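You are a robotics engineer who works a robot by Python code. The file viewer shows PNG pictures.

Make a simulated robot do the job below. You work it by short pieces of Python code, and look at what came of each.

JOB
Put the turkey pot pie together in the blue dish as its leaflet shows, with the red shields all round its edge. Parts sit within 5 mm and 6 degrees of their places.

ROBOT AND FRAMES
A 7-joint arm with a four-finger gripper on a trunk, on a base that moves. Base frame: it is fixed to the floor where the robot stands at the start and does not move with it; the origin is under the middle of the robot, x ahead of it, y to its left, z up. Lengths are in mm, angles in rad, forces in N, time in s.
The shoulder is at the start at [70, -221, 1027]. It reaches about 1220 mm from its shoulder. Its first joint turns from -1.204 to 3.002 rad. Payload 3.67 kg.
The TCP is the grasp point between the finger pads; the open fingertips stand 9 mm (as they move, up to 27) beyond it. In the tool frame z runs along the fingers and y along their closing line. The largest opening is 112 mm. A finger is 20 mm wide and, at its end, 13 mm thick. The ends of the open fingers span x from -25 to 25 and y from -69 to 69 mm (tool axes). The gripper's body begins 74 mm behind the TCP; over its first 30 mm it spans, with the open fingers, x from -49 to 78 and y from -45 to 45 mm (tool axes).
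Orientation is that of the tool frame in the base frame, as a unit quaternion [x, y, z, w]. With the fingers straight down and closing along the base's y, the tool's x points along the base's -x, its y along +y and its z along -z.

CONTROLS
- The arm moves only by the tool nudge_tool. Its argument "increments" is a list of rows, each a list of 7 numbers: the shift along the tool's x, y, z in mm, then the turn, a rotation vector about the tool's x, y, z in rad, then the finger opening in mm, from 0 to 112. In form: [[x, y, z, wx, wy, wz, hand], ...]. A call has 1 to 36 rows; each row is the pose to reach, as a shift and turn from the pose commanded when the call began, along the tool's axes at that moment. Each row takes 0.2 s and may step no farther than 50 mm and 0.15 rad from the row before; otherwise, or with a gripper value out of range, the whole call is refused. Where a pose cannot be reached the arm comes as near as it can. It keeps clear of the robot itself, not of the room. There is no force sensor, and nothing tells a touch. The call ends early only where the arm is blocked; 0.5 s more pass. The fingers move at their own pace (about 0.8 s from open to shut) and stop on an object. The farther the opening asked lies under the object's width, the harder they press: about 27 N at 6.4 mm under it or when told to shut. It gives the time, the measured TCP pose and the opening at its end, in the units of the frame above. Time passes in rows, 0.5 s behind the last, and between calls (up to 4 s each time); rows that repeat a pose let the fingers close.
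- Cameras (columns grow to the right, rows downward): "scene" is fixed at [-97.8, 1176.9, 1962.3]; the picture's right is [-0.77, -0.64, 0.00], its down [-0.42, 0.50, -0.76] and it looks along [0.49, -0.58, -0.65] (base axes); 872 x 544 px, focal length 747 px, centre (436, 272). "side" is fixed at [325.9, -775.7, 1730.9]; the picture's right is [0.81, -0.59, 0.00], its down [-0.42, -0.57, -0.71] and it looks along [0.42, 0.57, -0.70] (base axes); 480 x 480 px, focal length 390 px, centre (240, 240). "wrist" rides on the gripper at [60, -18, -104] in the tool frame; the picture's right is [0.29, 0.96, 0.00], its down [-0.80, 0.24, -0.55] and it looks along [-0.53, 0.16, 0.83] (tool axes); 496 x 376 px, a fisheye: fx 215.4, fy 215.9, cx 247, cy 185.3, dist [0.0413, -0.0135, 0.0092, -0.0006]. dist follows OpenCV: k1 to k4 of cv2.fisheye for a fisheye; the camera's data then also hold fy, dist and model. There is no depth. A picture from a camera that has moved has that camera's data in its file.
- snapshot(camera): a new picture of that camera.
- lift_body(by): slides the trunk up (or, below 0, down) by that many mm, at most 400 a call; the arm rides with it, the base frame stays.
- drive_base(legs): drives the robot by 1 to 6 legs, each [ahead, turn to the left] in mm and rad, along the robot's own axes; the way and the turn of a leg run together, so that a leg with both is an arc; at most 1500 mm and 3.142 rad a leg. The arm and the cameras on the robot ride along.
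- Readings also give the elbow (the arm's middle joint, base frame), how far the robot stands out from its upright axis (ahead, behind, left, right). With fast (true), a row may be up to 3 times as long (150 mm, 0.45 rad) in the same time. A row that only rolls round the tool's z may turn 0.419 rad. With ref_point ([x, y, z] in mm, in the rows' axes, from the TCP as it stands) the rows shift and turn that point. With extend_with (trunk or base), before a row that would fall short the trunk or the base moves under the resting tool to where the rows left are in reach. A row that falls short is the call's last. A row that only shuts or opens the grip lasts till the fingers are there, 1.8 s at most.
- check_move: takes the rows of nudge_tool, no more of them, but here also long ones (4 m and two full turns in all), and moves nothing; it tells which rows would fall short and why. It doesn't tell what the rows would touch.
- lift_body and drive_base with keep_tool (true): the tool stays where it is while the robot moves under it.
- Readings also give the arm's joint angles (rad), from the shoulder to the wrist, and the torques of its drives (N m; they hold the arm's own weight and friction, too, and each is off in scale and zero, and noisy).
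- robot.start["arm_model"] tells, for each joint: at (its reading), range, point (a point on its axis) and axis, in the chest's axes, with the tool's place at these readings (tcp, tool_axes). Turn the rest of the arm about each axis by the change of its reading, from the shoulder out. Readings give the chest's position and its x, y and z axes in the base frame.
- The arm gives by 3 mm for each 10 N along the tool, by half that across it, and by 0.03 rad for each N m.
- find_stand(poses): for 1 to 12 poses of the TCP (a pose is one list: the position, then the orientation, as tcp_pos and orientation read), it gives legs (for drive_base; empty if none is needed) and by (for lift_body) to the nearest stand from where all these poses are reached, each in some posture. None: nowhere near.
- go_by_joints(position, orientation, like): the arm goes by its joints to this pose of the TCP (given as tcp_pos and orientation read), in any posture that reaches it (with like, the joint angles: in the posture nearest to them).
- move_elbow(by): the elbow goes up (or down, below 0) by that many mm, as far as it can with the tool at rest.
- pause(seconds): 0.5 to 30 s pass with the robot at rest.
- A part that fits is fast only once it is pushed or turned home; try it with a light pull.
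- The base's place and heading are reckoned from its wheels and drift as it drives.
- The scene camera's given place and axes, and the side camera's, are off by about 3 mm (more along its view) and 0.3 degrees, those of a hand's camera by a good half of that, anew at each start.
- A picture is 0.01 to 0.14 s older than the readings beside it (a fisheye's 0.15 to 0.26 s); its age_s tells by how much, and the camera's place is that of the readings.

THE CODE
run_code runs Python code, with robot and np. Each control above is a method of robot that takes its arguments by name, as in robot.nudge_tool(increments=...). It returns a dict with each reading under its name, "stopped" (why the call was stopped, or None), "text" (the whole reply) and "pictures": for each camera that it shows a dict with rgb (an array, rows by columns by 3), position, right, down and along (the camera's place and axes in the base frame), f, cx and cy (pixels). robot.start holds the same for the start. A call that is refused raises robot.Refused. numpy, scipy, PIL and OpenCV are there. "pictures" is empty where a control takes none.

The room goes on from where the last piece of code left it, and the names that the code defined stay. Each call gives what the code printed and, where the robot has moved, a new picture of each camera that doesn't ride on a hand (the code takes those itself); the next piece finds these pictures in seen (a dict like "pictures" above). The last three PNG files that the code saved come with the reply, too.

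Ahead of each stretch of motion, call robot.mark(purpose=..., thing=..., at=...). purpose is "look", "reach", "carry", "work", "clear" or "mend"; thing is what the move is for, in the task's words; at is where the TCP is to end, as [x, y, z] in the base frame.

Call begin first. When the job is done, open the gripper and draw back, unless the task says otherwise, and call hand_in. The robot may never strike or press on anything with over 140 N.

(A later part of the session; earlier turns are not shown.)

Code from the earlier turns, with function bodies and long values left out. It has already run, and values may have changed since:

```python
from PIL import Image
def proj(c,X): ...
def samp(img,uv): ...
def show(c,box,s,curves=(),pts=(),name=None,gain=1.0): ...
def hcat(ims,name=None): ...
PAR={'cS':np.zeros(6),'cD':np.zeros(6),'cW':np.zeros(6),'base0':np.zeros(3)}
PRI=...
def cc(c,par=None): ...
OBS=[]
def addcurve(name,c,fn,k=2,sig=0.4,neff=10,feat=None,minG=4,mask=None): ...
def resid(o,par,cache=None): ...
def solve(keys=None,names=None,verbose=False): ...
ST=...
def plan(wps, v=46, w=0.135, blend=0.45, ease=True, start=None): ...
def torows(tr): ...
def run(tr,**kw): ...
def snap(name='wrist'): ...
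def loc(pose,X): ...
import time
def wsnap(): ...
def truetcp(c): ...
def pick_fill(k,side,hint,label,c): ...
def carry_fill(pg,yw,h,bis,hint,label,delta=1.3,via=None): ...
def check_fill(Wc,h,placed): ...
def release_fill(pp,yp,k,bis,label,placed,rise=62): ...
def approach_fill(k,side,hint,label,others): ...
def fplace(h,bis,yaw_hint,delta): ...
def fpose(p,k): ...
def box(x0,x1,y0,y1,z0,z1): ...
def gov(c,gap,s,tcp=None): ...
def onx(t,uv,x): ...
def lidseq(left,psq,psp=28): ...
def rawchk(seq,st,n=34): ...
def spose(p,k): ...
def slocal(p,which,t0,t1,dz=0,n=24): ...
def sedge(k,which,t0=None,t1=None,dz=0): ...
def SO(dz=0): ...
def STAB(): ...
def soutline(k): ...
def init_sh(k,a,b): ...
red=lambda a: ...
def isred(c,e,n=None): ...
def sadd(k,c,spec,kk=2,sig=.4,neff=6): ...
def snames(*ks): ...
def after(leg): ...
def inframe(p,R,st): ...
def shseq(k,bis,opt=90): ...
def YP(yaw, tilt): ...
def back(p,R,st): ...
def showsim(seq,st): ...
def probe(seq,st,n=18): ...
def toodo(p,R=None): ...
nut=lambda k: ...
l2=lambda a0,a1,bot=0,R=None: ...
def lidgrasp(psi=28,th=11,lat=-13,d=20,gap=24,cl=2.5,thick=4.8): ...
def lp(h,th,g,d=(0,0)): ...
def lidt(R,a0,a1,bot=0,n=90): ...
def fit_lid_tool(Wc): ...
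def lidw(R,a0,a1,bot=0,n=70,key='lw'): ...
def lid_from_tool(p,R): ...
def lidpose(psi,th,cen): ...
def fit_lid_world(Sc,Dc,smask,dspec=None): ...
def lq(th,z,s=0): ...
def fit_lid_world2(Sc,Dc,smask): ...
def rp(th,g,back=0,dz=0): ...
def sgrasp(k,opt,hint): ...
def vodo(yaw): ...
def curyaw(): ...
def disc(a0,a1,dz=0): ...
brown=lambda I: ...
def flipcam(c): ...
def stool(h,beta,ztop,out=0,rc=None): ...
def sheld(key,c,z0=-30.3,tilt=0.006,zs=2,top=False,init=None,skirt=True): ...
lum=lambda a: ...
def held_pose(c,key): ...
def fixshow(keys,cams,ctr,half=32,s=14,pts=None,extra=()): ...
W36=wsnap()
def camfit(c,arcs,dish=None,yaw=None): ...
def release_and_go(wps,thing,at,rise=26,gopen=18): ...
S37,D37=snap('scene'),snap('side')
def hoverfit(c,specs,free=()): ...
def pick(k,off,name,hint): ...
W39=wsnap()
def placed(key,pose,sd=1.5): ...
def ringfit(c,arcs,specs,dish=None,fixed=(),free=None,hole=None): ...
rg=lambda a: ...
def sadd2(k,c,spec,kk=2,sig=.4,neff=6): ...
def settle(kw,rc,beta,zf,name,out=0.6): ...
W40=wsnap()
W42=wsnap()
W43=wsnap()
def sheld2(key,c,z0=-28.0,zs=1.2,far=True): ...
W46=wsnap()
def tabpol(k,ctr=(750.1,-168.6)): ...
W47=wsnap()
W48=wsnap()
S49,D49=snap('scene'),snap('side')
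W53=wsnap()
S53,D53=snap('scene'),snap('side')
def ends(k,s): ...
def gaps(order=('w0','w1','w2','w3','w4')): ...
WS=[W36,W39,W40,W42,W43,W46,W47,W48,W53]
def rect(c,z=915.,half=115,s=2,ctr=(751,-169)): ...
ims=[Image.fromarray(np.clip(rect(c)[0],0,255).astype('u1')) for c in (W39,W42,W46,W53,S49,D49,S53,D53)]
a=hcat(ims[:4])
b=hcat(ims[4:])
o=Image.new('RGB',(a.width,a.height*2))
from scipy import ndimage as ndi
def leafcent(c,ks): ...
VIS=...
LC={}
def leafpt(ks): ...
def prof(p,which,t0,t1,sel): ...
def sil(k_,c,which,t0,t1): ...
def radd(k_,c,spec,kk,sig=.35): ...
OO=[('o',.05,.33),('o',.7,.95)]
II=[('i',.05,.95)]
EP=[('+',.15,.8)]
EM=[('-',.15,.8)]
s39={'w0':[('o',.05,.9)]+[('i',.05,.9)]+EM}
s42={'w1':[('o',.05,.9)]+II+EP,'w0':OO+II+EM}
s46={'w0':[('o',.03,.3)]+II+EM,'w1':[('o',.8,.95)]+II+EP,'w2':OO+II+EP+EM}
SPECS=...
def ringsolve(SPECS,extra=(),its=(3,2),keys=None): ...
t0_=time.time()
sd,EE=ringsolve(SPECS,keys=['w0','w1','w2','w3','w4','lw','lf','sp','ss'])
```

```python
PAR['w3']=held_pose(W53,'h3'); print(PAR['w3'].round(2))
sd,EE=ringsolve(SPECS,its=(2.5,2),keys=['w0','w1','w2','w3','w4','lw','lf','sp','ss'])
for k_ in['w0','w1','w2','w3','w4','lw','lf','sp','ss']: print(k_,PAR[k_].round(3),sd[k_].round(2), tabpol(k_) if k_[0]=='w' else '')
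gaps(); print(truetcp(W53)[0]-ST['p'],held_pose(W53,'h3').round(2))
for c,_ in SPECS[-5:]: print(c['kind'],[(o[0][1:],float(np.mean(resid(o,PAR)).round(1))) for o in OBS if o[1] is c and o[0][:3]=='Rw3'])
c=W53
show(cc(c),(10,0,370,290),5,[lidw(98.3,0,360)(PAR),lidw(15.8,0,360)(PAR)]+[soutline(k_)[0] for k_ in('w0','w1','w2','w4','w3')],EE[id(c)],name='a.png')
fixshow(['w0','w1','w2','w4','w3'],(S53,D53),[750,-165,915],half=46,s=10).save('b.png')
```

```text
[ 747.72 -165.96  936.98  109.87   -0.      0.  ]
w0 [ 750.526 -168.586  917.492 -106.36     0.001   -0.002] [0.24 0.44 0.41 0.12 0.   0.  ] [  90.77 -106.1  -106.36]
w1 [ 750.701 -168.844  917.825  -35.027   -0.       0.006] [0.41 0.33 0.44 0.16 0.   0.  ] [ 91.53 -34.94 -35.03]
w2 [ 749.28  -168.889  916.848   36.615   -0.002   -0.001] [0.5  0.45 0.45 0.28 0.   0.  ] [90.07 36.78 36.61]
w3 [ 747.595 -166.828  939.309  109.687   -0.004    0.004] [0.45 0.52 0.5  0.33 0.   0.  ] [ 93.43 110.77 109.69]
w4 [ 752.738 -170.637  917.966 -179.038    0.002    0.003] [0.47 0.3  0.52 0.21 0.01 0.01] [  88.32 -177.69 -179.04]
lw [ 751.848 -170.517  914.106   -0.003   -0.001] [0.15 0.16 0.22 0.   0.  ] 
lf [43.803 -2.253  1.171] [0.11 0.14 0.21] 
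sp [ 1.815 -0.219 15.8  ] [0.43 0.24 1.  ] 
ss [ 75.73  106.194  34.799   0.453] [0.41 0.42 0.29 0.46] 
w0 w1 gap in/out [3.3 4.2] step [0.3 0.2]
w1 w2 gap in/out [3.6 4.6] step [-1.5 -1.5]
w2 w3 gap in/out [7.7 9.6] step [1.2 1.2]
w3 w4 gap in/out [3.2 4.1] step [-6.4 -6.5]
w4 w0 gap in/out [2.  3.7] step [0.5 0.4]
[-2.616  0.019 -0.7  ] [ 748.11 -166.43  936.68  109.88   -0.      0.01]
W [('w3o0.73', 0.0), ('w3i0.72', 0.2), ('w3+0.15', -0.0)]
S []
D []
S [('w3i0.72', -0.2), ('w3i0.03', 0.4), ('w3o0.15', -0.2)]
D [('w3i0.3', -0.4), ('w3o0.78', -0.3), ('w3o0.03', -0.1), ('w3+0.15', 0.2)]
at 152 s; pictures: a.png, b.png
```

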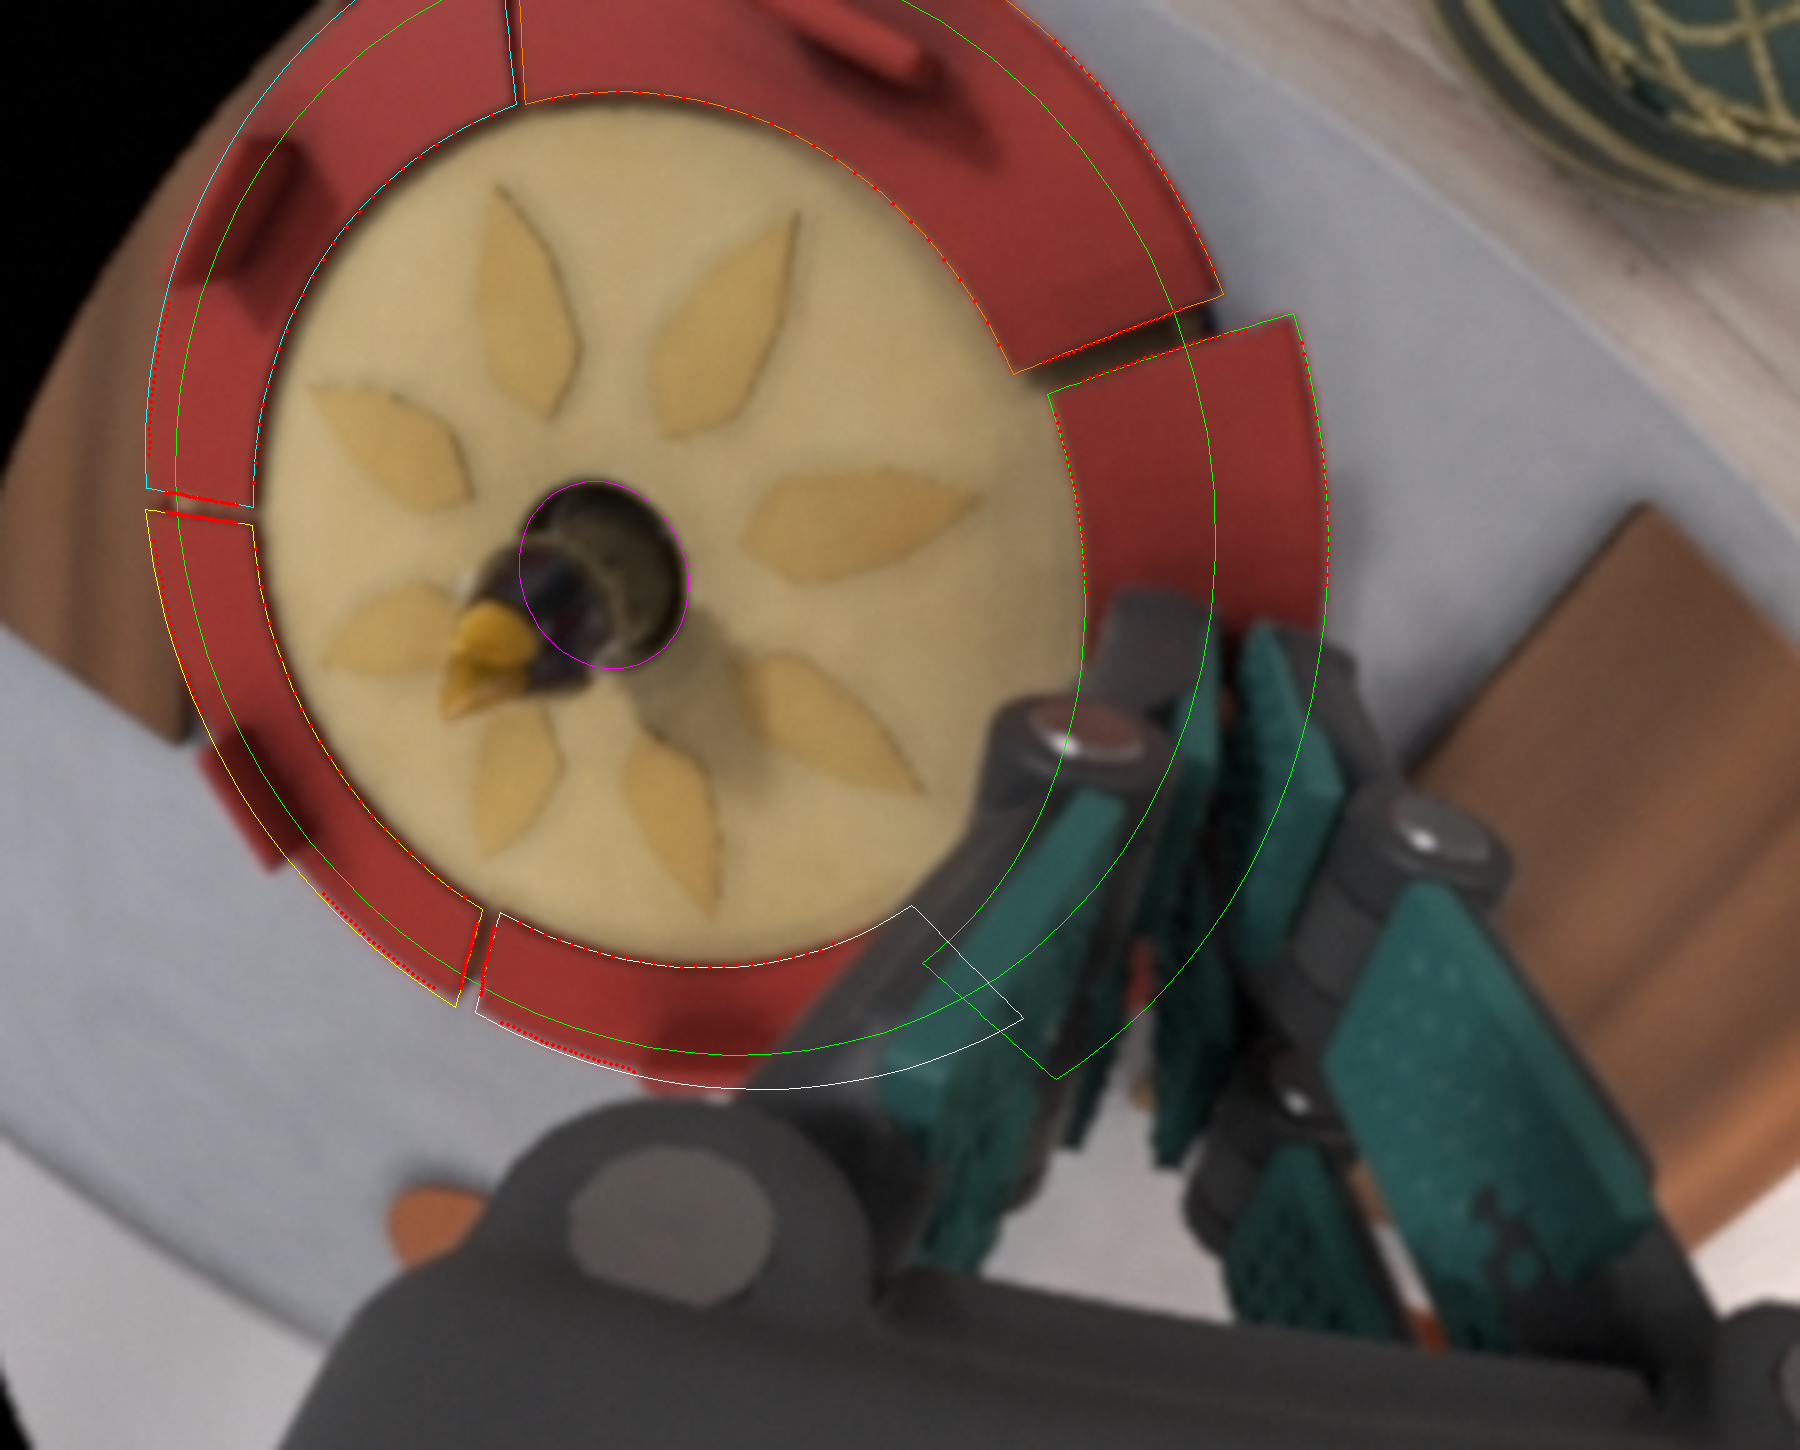

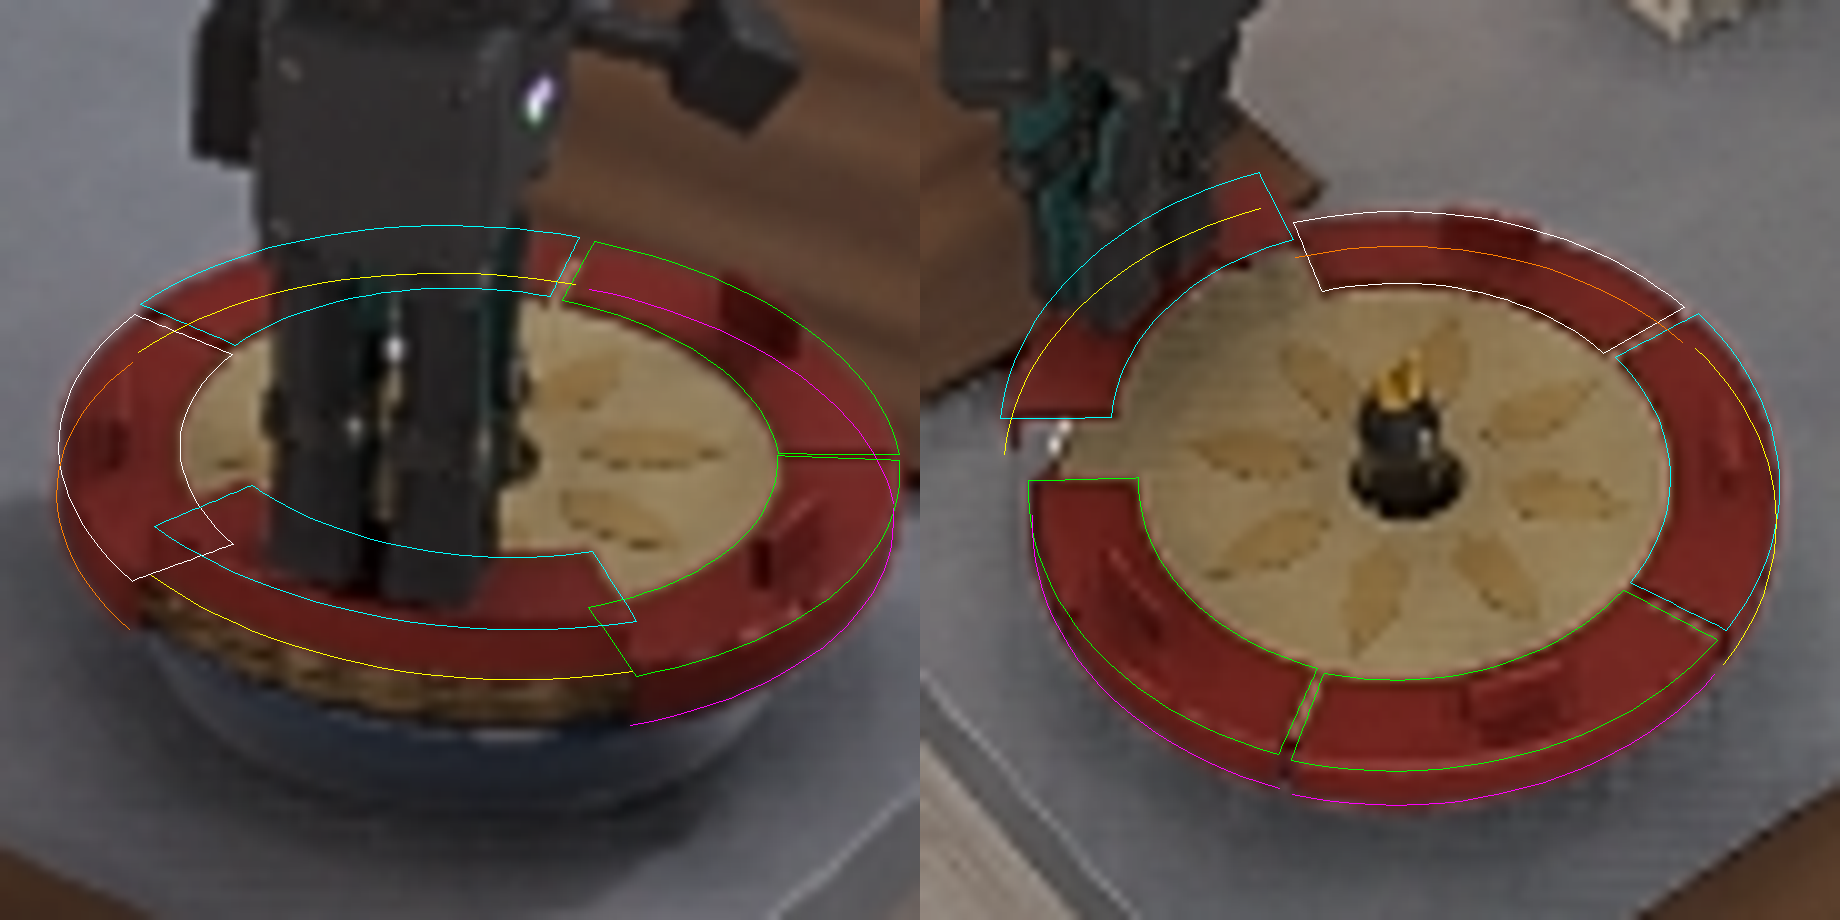

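```python
PAR['w3'][:2]=[748.0,-167.0]
settle('w3',(750.1,-168.5),109.45,947.5,'red shield 5',out=1.6)
W54=wsnap(); W54['base']='b1'; S54,D54=snap('scene'),snap('side')
c=W54; fc,e=sheld2('h3',c,z0=-30.5,zs=1.5)
PAR[c['jit']]=PAR[W53['jit']].copy(); PRI[c['jit']]=PRI[W53['jit']]
PAR['w3']=held_pose(c,'h3'); print('w3',PAR['w3'].round(3))
show(cc(c),(10,0,370,290),5,[soutline(k_)[0] for k_ in('w0','w1','w2','w4')],name='a.png',gain=1.15)
fixshow([],(S54,D54),[750,-165,915],half=46,s=10).save('b.png')
```

```text
shift [ 2.46 -1.37] turn -0.24
t 152.8 stopped None tcp [721.6 -79.4 949. ] err [-1.1  2.   1.5] [-0.3   0.41  0.1 ] gap 5.3 
 q [2.721, -0.161, -0.864, 2.292, 0.604, -0.785, -0.888] tq [24.65, -2.24, -8.83, -6.54, 0.12, -0.01, 0.01] elbow [406.9, 92.9, 1486.5] chest [69.7, 24.3, 1027.1]
cam-cmd [-0.   1.6  1.1] read-cmd [-1.1  2.   1.5]
h3 [ -0.17  -91.738 -30.116  90.435   0.001   0.   ] sd [0.546 0.255 0.726 0.372 0.006 0.006] tab [ -0.86  -0.84 -30.07]
[('h3o0.73', -0.0, 0.12), ('h3i0.72', -0.03, 0.1), ('h3+0.12', -0.02, 0.16)]
w3 [ 750.801 -167.296  917.844  109.846   -0.001    0.01 ]
at 153 s; pictures: scene, side, a.png, b.png
```

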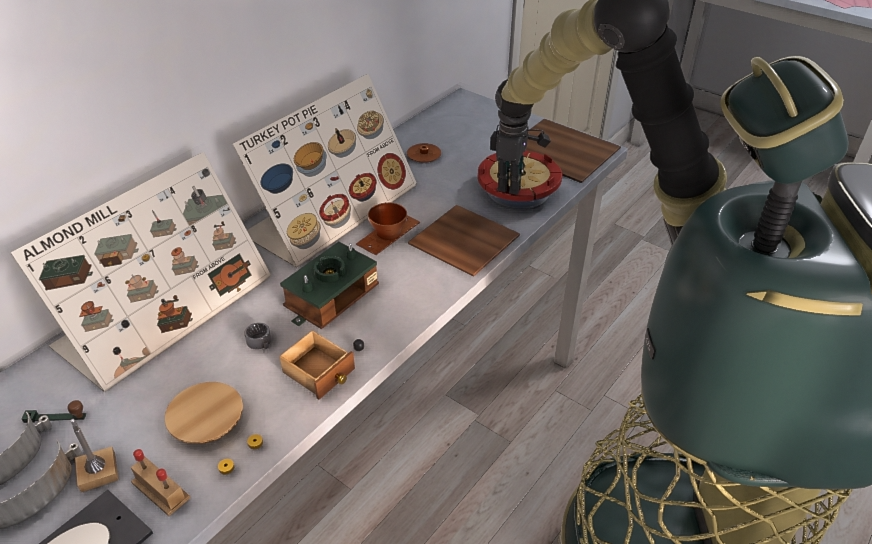

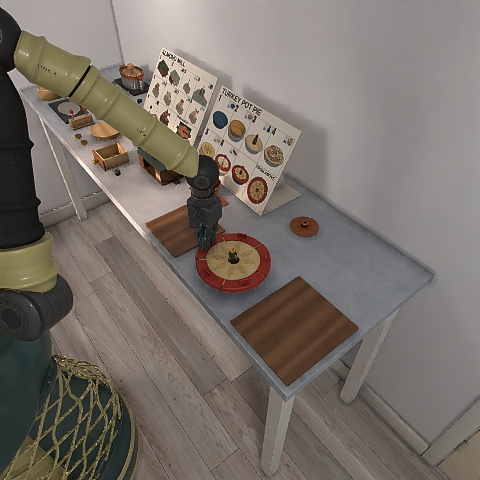

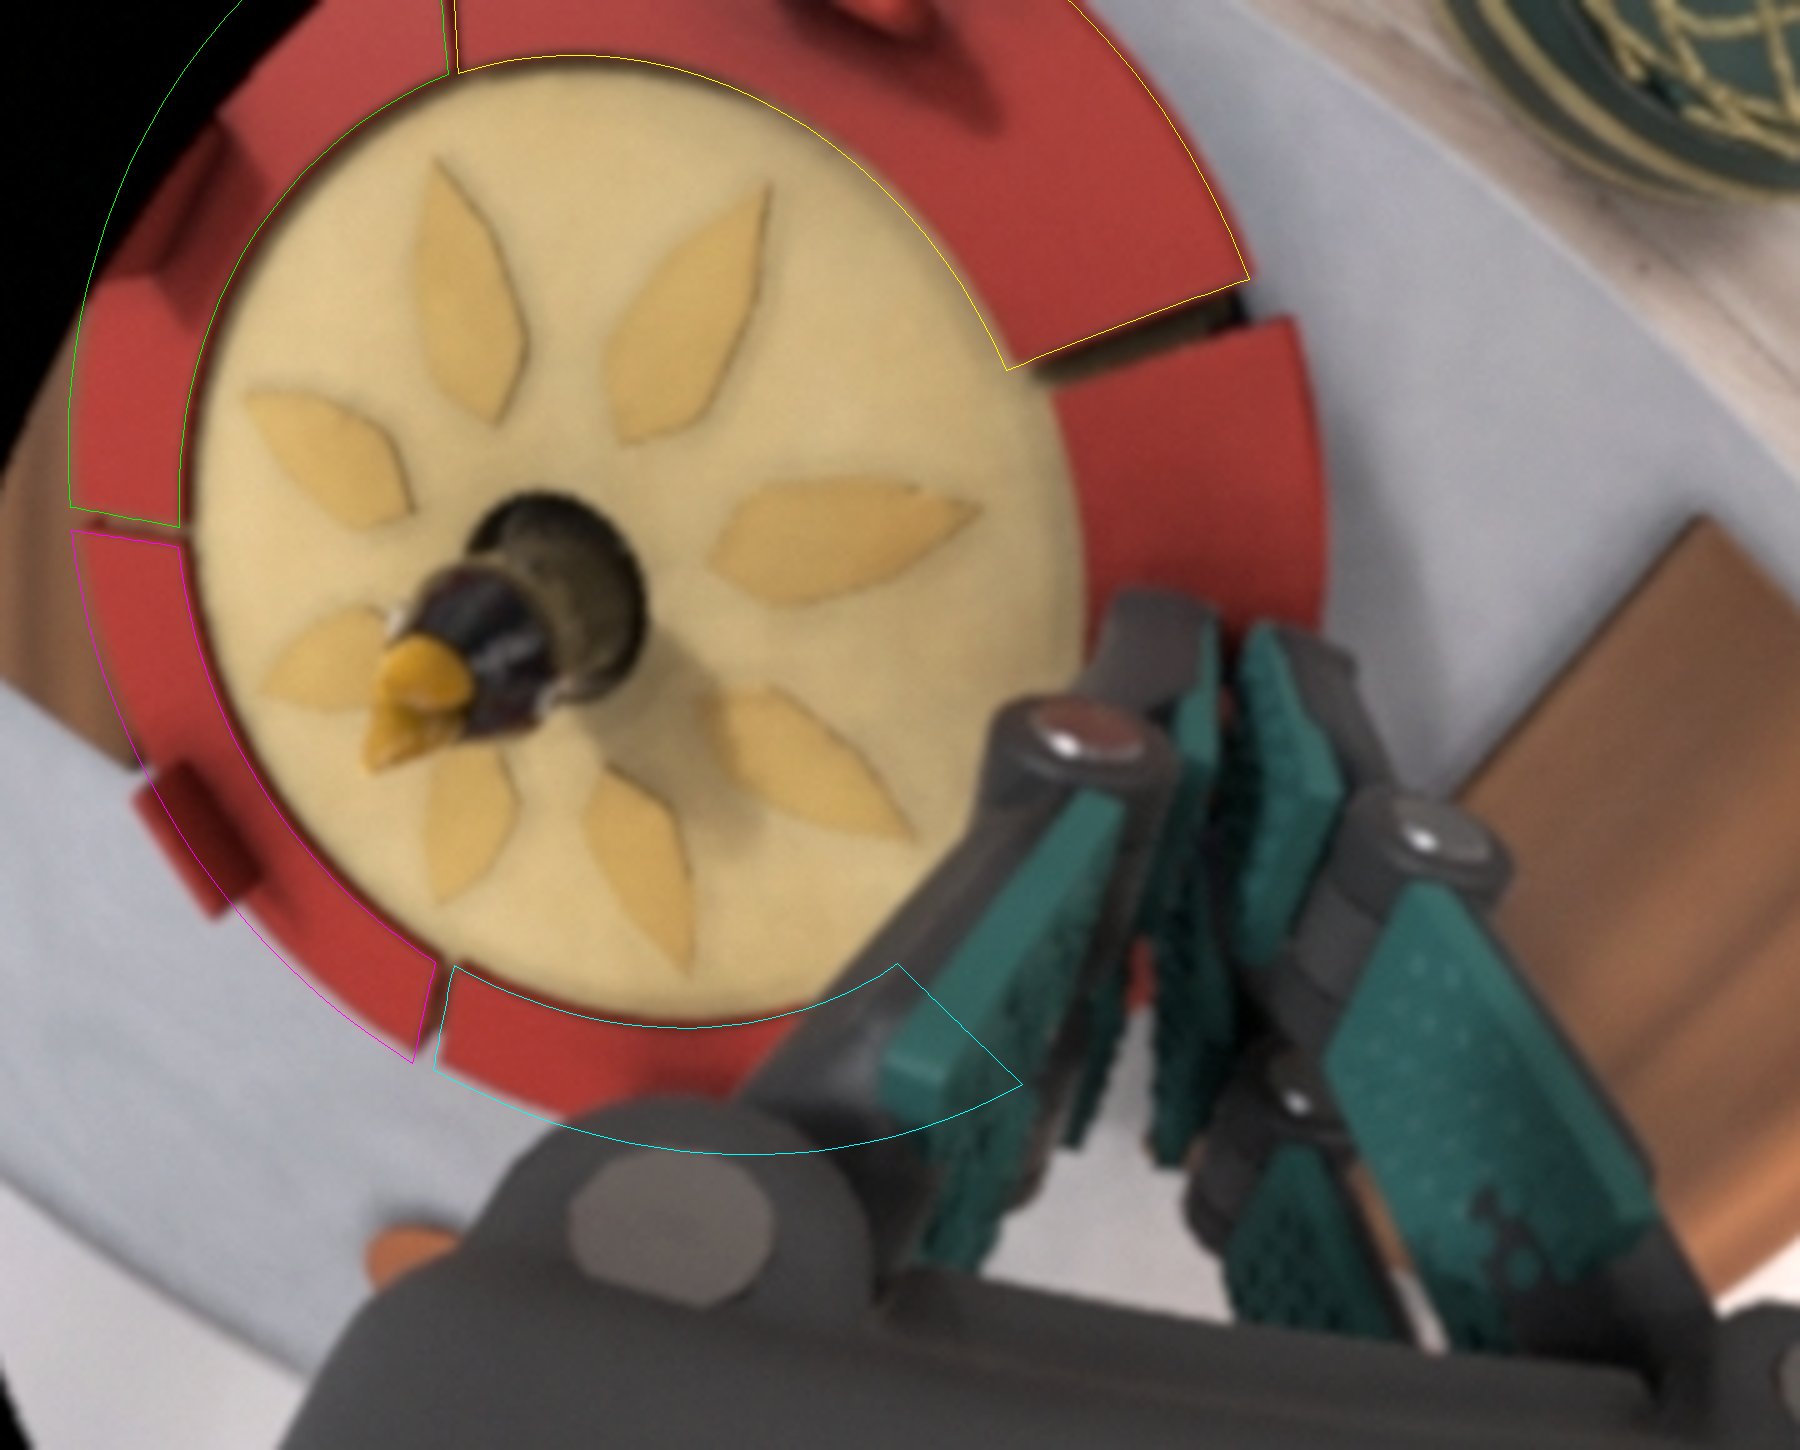

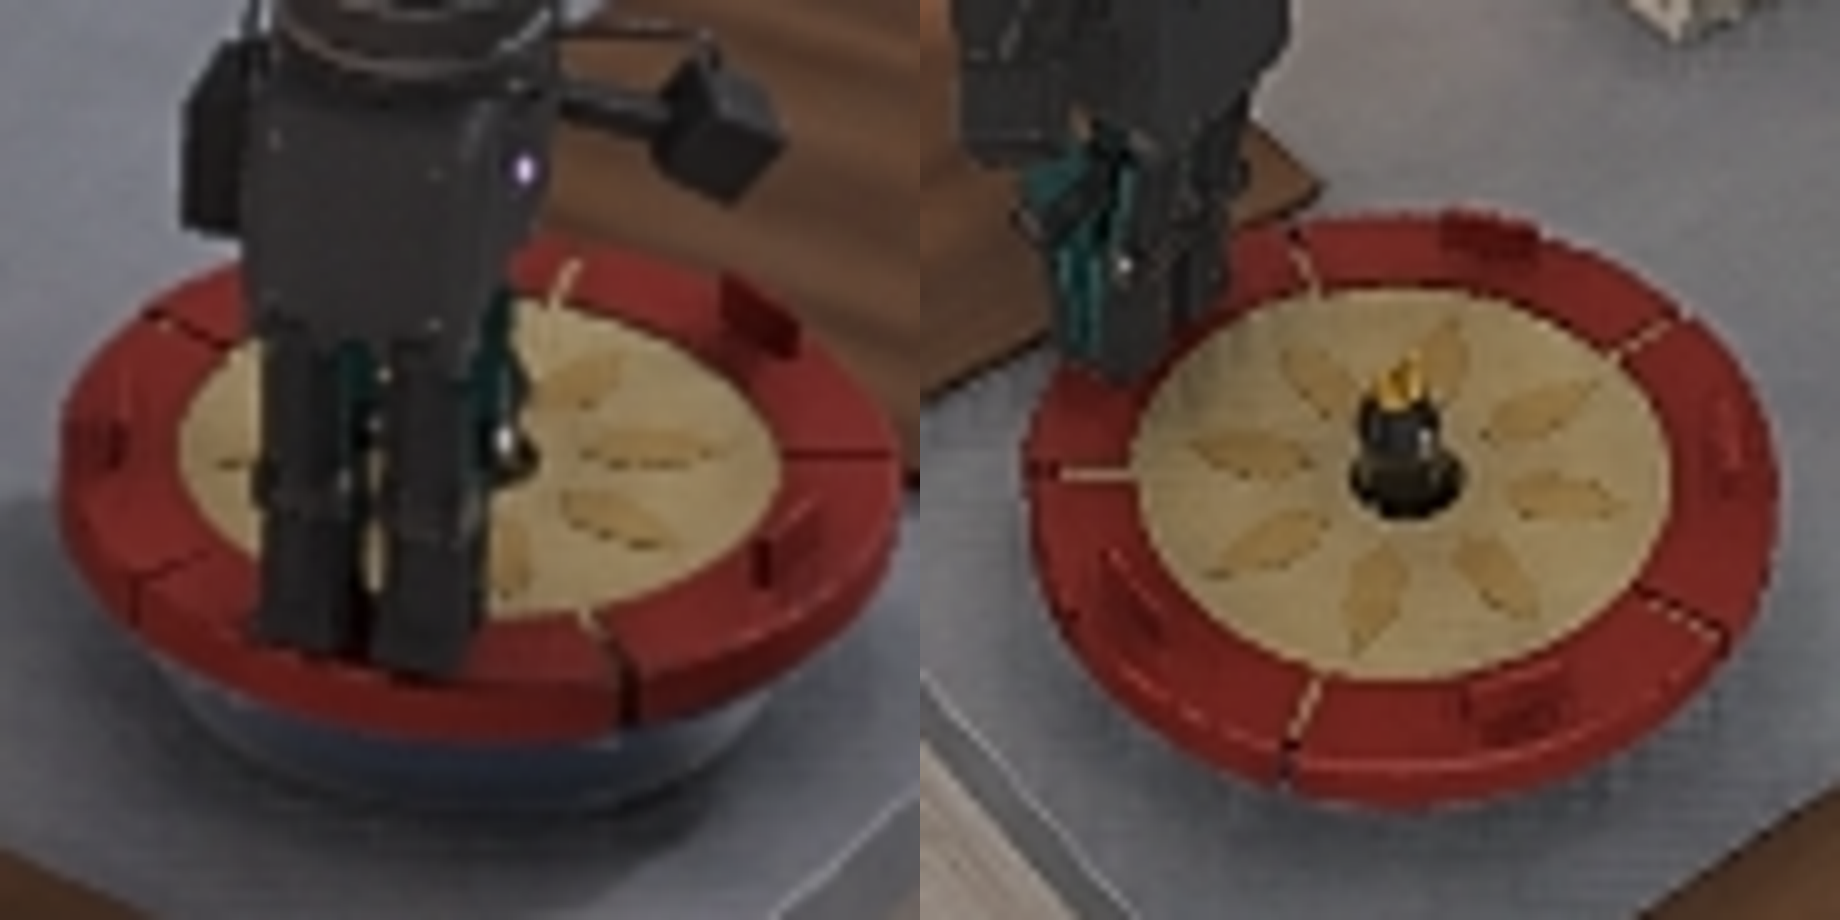

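```python
LC[id(W54)]=leafcent(W54,[1,2,3,4,5,6]); LC[id(D54)]=leafcent(D54,[0,3,4,5,6,7]); LC[id(S54)]=leafcent(S54,[4,5])
PRI['w3']=(np.r_[PAR['w3'][:2],918,109.7,0,0.003],np.array([5,5,2,1,.006,.006]))
s53=dict(SPECS[6][1]); s53.pop('w3')
SPECS2=SPECS[:6]+[(W53,s53)]+SPECS[7:9]+[(W54,{'w4':[('o',.03,.27)]+II+EM,'w0':II+EP,'w1':OO+II+EP+EM,'w2':[('o',.05,.2),('i',.05,.7)]+EM,'w3':[('o',.73,.97),('i',.72,.97)]+EP}),
  (S54,{'w3':[('i',.75,.95),('i',.03,.2),('o',.05,.95)],'w4':[('o',.1,.95)]+II,'w2':OO+II}),(D54,{'w3':[('i',.05,.95),('o',.8,.97),('o',.03,.15)],'w4':[('o',.05,.95)]+II,'w2':OO+II,'w0':[('o',.05,.95)]+II})]
sd,EE=ringsolve(SPECS2,its=(3,2),keys=['w0','w1','w2','w3','w4','lw','lf','sp','ss'])
for k_ in['w0','w1','w2','w3','w4','lw','lf','sp','ss']: print(k_,PAR[k_].round(3),sd[k_].round(2), tabpol(k_) if k_[0]=='w' else '')
gaps()
fixshow(['w0','w1','w2','w4','w3'],(S54,D54),[750,-165,915],half=46,s=10).save('b.png')
```

```text
w0 [ 750.528 -168.537  917.454 -106.34     0.001   -0.003] [0.22 0.41 0.39 0.11 0.   0.  ] [  90.72 -106.09 -106.34]
w1 [ 750.733 -168.781  917.77   -35.057   -0.001    0.006] [0.39 0.31 0.42 0.15 0.   0.  ] [ 91.52 -34.92 -35.06]
w2 [ 749.319 -168.813  916.888   36.615   -0.003    0.001] [0.44 0.39 0.42 0.24 0.   0.  ] [90.15 36.8  36.61]
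w3 [ 751.249 -168.078  917.955  109.621   -0.001    0.006] [0.45 0.5  0.55 0.35 0.01 0.01] [ 91.01 108.83 109.62]
w4 [ 752.665 -170.42   918.029 -179.083    0.003    0.003] [0.44 0.23 0.49 0.16 0.   0.01] [  88.38 -177.88 -179.08]
lw [ 751.829 -170.416  914.056   -0.003   -0.001] [0.13 0.14 0.21 0.   0.  ] 
lf [43.847 -2.23   1.141] [0.09 0.12 0.2 ] 
sp [ 1.88  -0.218 15.8  ] [0.42 0.23 1.  ] 
ss [ 75.773 106.302  34.82    0.443] [0.39 0.4  0.27 0.44] 
w0 w1 gap in/out [3.2 4. ] step [0.3 0.2]
w1 w2 gap in/out [3.5 4.6] step [-1.5 -1.5]
w2 w3 gap in/out [3.7 5.5] step [1.2 1.1]
w3 w4 gap in/out [4.2 5. ] step [-2.6 -2.6]
w4 w0 gap in/out [2.2 3.9] step [0.5 0.5]
at 153 s; pictures: b.png
```

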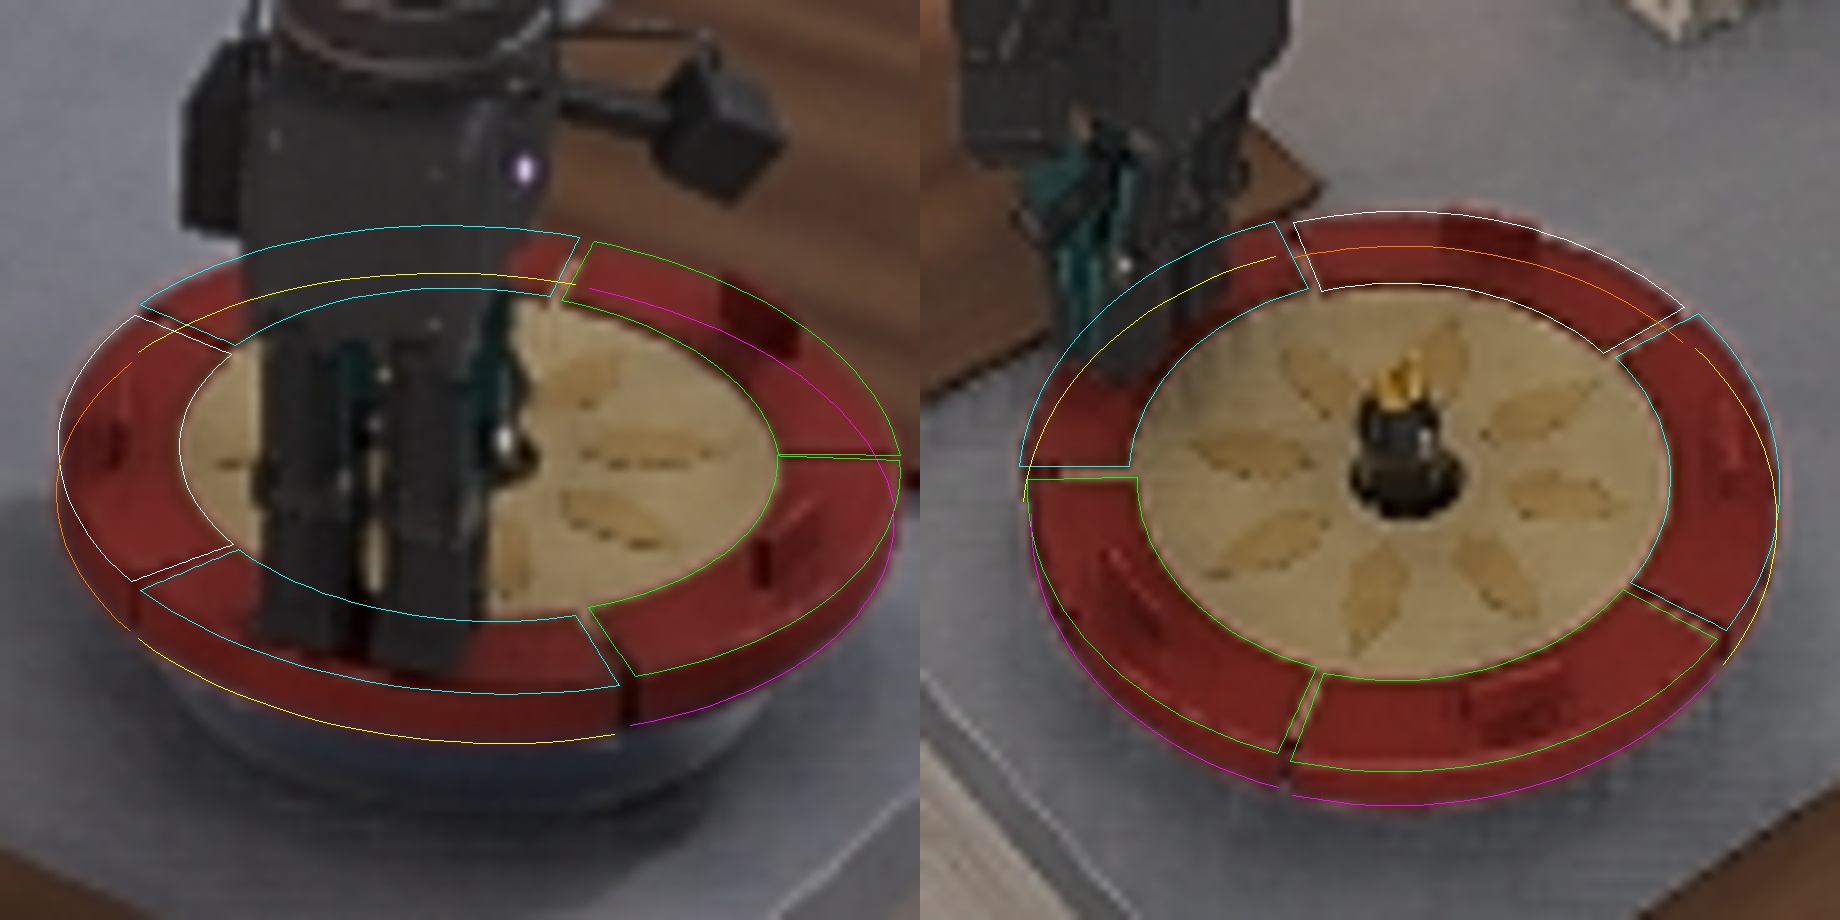

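```python
p0=ST['p'].copy(); Rr=ST['R']; pe=np.array([700,-30,1090.])
tr=[(p0+[0,0,.5],Rr,18),(p0+[0,0,9],Rr,18),(p0+[0,0,28],Rr,18)]+plan([(p0+[-3,8,70],Rr,40),(pe,Rr,90)],start=(p0+[0,0,28],Rr,18))
print(len(tr),robot.check_move(increments=torows(tr))['text'])
robot.mark(purpose='clear',thing='red shield 5',at=[float(x) for x in pe])
run(tr)
W55=wsnap(); W55['base']='b1'; S55,D55=snap('scene'),snap('side')
c=W55;H,Wd=c['rgb'].shape[:2]
show(cc(c),(0,0,Wd,H),3,name='a.png')
fixshow([],(S55,D55),[750,-168,910],half=46,s=10).save('b.png')
```

```text
7 would fall short: row 7 (row 7: the arm would meet the robot's body; short by 9.0 mm and 0.0 rad; the last pose is in reach with the trunk moved by 50.0 mm; with extend_with the robot looks for a place from which the rows are in reach)
t 154.9 stopped None tcp [ 703.   -33.5 1082.1] err [ 3.  -3.5 -7.9] [-0.19 -0.26  0.1 ] gap 89.4 
 q [2.948, -0.281, -0.785, 2.199, 0.391, -1.031, -0.613] tq [20.72, 0.66, -7.46, -11.74, 0.21, -0.19, 0.12] elbow [282.5, 72.0, 1520.2] chest [68.7, 25.0, 1027.2]
cam-cmd [ 3.1 -3.2 -6.6] read-cmd [ 3.  -3.5 -7.9]
at 155 s; pictures: scene, side, a.png, b.png
```

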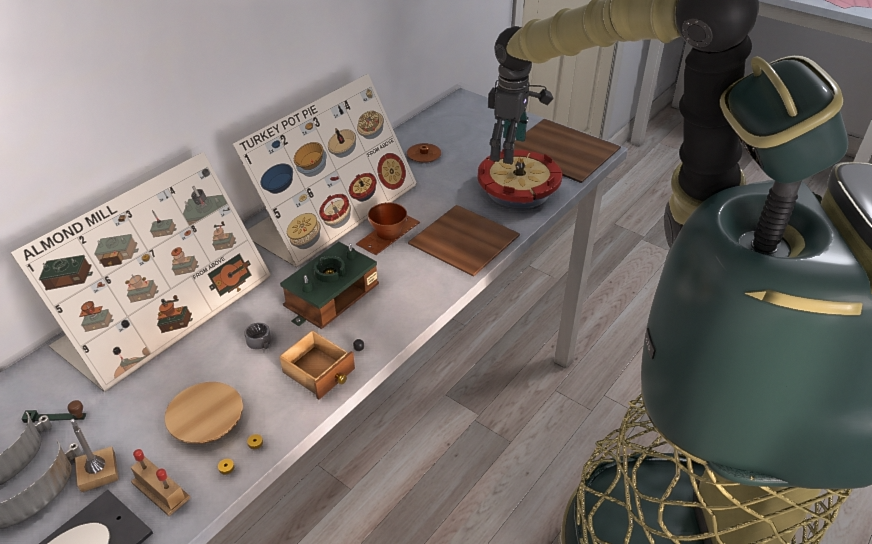

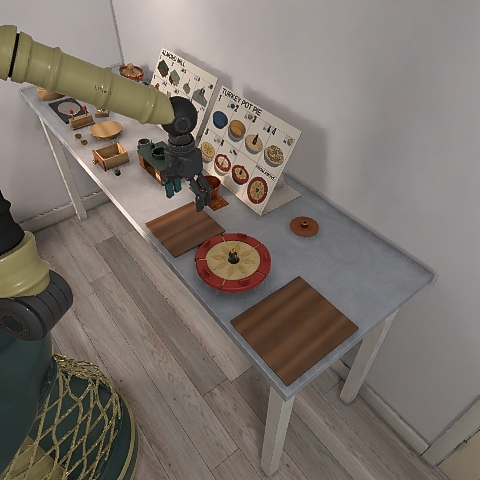

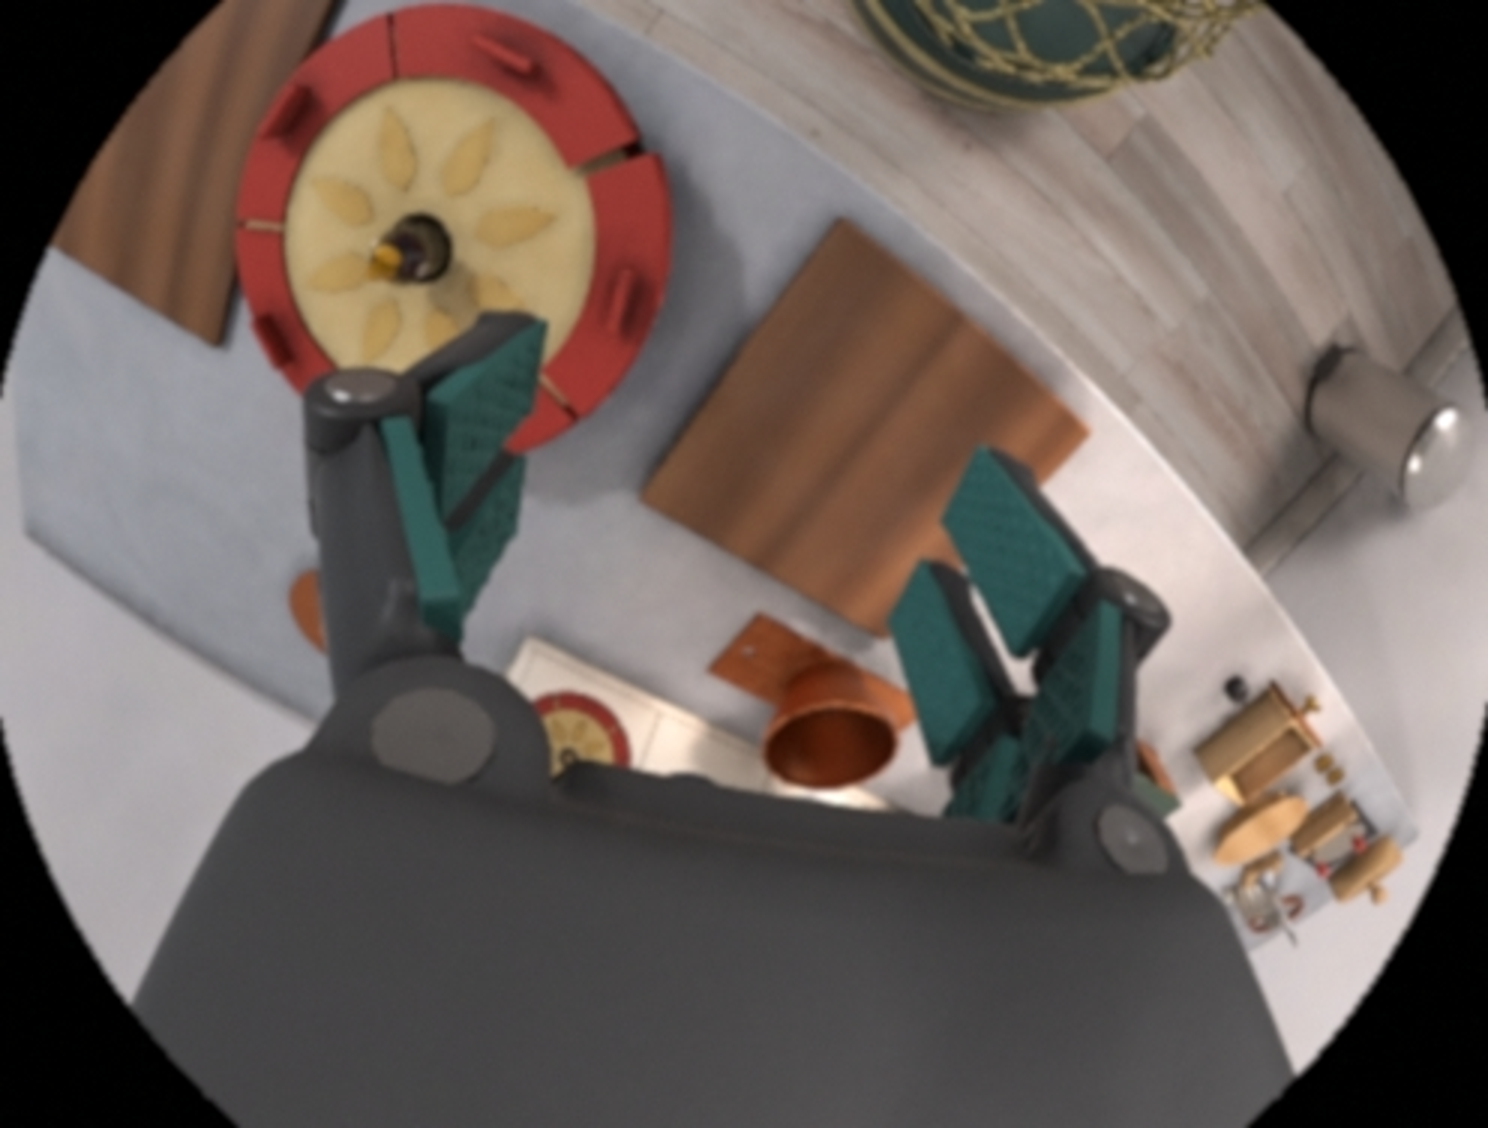

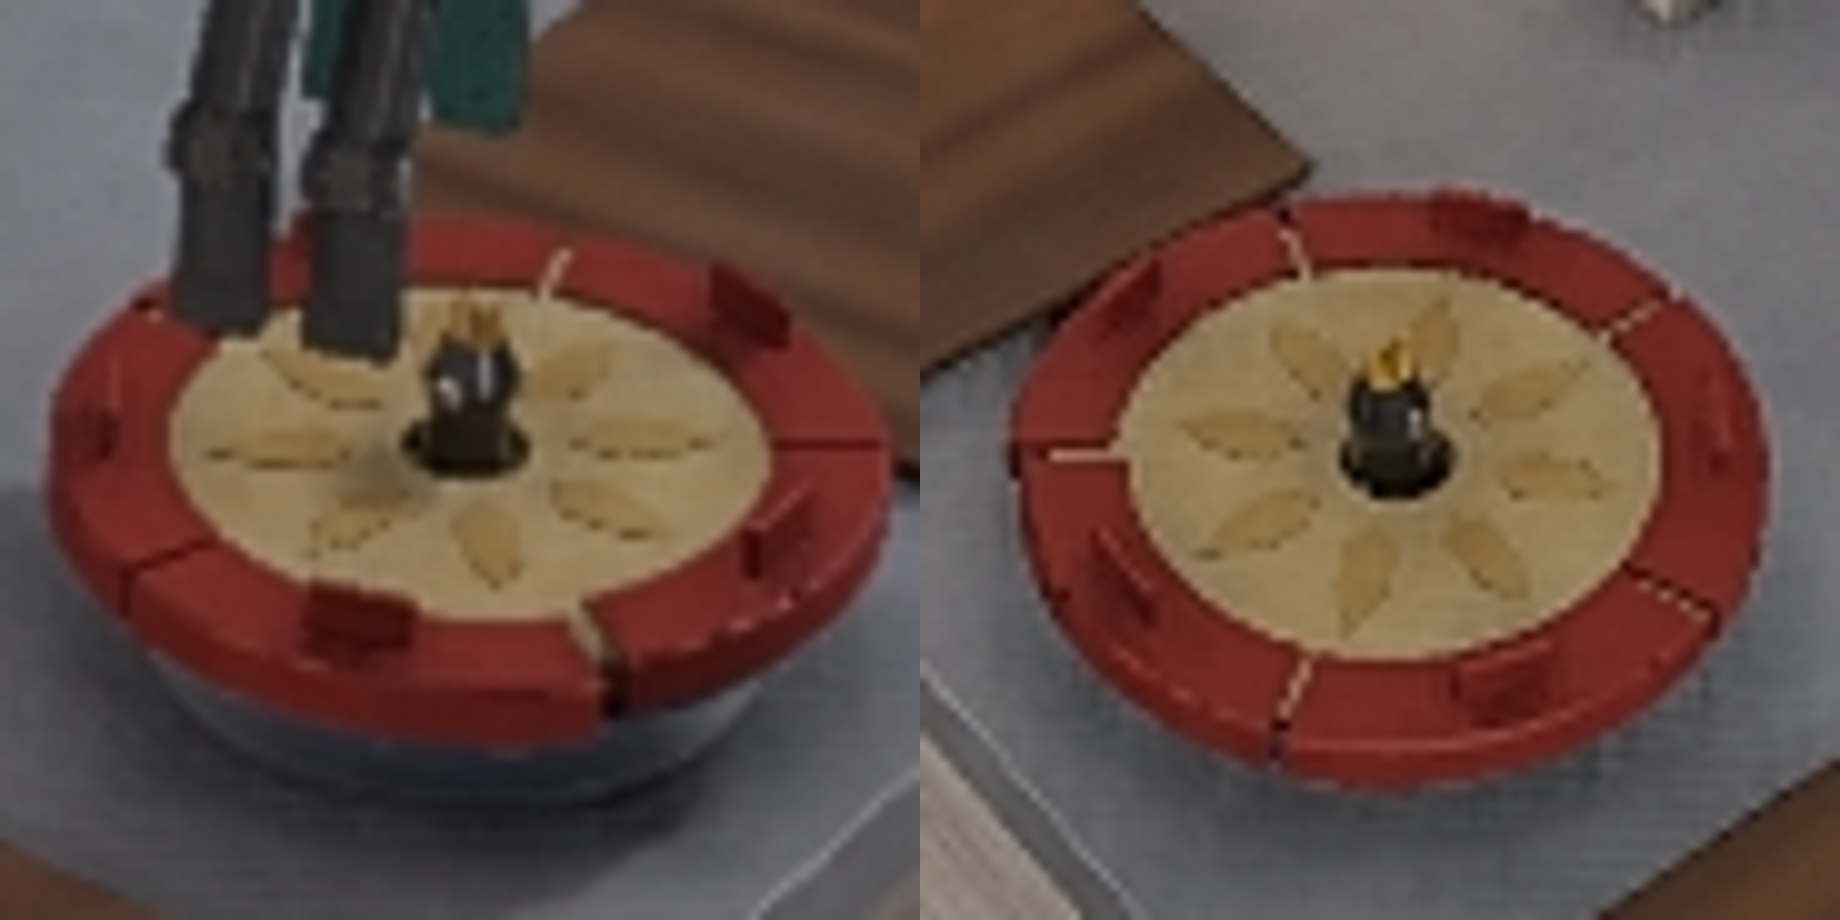

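```python
w3_held=PAR['w3'].copy()
c=W55; PAR[c['jit']]=PAR[W53['jit']].copy(); PRI[c['jit']]=PRI[W53['jit']]
LC[id(W55)]=leafcent(W55,[2,3,4,5,6,7]); LC[id(D55)]=leafcent(D55,[0,2,3,4,5,6,7]); LC[id(S55)]=leafcent(S55,[1,2,3,4,5])
print({k_:int(v[1]) for k_,v in LC[id(W55)].items()})
PRI['w3']=(np.r_[PAR['w3'][:2],917.5,109.7,0,0.0],np.array([5,5,1.5,2,.015,.015]))
SPECS3=SPECS2[:9]+[(W55,{'w4':[('o',.03,.75)]+II+EM,'w0':[('o',.72,.95)]+II+EP,'w1':[('o',.05,.3)]+[('i',.05,.75)]+EM,'w3':[('o',.05,.95),('i',.1,.95)]+EP+EM}),
  (S55,{'w3':[('i',.7,.95),('i',.03,.3),('o',.05,.95)],'w4':[('o',.1,.95)]+II,'w2':[('o',.3,.95),('i',.2,.95)],'w0':OO+II}),(D55,{'w3':OO+II,'w4':[('o',.05,.95)]+II,'w2':OO+II,'w0':[('o',.05,.95)]+II,'w1':OO+II})]
sd,EE=ringsolve(SPECS3,its=(3.5,2.5,2),keys=['w0','w1','w2','w3','w4','lw','lf','sp','ss'])
for k_ in['w0','w1','w2','w3','w4','lw','lf','sp','ss']: print(k_,PAR[k_].round(3),sd[k_].round(2), tabpol(k_) if k_[0]=='w' else '')
gaps()
for c,_ in SPECS3[-3:]: print(c['kind'],[(o[0][1:],float(np.mean(resid(o,PAR)).round(1))) for o in OBS if o[1] is c and o[0][:1]=='R'])
fixshow(['w0','w1','w2','w4','w3'],(S55,D55),[750,-168,910],half=46,s=10).save('b.png')
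show(cc(W55),(70,0,235,165),8,[soutline(k_)[0] for k_ in('w0','w1','w2','w4','w3')],EE[id(W55)],name='a.png')
```

```text
{2: 432, 3: 444, 4: 455, 5: 456, 6: 426, 7: 530}
w0 [ 750.414 -168.573  917.389 -106.404    0.001   -0.002] [0.22 0.42 0.39 0.12 0.   0.  ] [  90.79 -106.22 -106.4 ]
w1 [ 750.765 -168.782  917.74   -34.963   -0.       0.006] [0.39 0.31 0.42 0.15 0.   0.  ] [ 91.55 -34.82 -34.96]
w2 [ 749.302 -168.765  916.803   36.642   -0.002   -0.   ] [0.46 0.41 0.43 0.26 0.   0.  ] [90.16 36.86 36.64]
w3 [ 748.671 -167.682  917.175  108.056   -0.008   -0.011] [0.43 0.47 0.83 0.3  0.01 0.01] [ 92.22 108.72 108.06]
w4 [ 752.446 -170.491  918.236 -179.142    0.001    0.002] [0.45 0.26 0.49 0.19 0.01 0.01] [  88.6  -177.9  -179.14]
lw [ 751.792 -170.375  914.076   -0.003   -0.001] [0.13 0.13 0.21 0.   0.  ] 
lf [43.839 -2.242  1.123] [0.1  0.13 0.2 ] 
sp [ 1.632 -0.135 15.8  ] [0.42 0.24 1.  ] 
ss [ 75.72  106.181  34.86    0.536] [0.4  0.41 0.29 0.46] 
w0 w1 gap in/out [3.6 4.5] step [0.3 0.2]
w1 w2 gap in/out [3.6 4.6] step [-1.5 -1.5]
w2 w3 gap in/out [4.2 5.1] step [0.8 0.8]
w3 w4 gap in/out [5.1 6.7] step [-4.8 -4.9]
w4 w0 gap in/out [2.3 3.9] step [0.4 0.4]
W [('w4o0.03', -0.1), ('w4i0.05', 0.1), ('w4-0.15', 0.1), ('w0o0.72', -0.1), ('w0i0.05', 0.0), ('w0+0.15', 0.4), ('w1o0.05', -0.1), ('w1i0.05', 0.1), ('w1-0.15', -0.5), ('w3o0.05', -0.1), ('w3i0.1', 0.2), ('w3+0.15', -0.1), ('w3-0.15', 0.2), ('leaf', 0.5)]
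S [('w3i0.7', -0.1), ('w3i0.03', -0.1), ('w3o0.05', 0.1), ('w4o0.1', 0.0), ('w4i0.05', 0.1), ('w2o0.3', -0.1), ('w2i0.2', 0.2), ('w0o0.05', 0.0), ('w0o0.7', 0.1), ('w0i0.05', 0.1), ('leaf', 0.0)]
D [('w3o0.05', 0.0), ('w3o0.7', -0.0), ('w3i0.05', -0.0), ('w4o0.05', -0.2), ('w4i0.05', -0.1), ('w2o0.05', -0.1), ('w2o0.7', -0.1), ('w2i0.05', 0.1), ('w0o0.05', 0.1), ('w0i0.05', 0.0), ('w1o0.05', -0.1), ('w1o0.7', -0.2), ('w1i0.05', 0.1), ('leaf', 0.1)]
at 155 s; pictures: b.png, a.png
```

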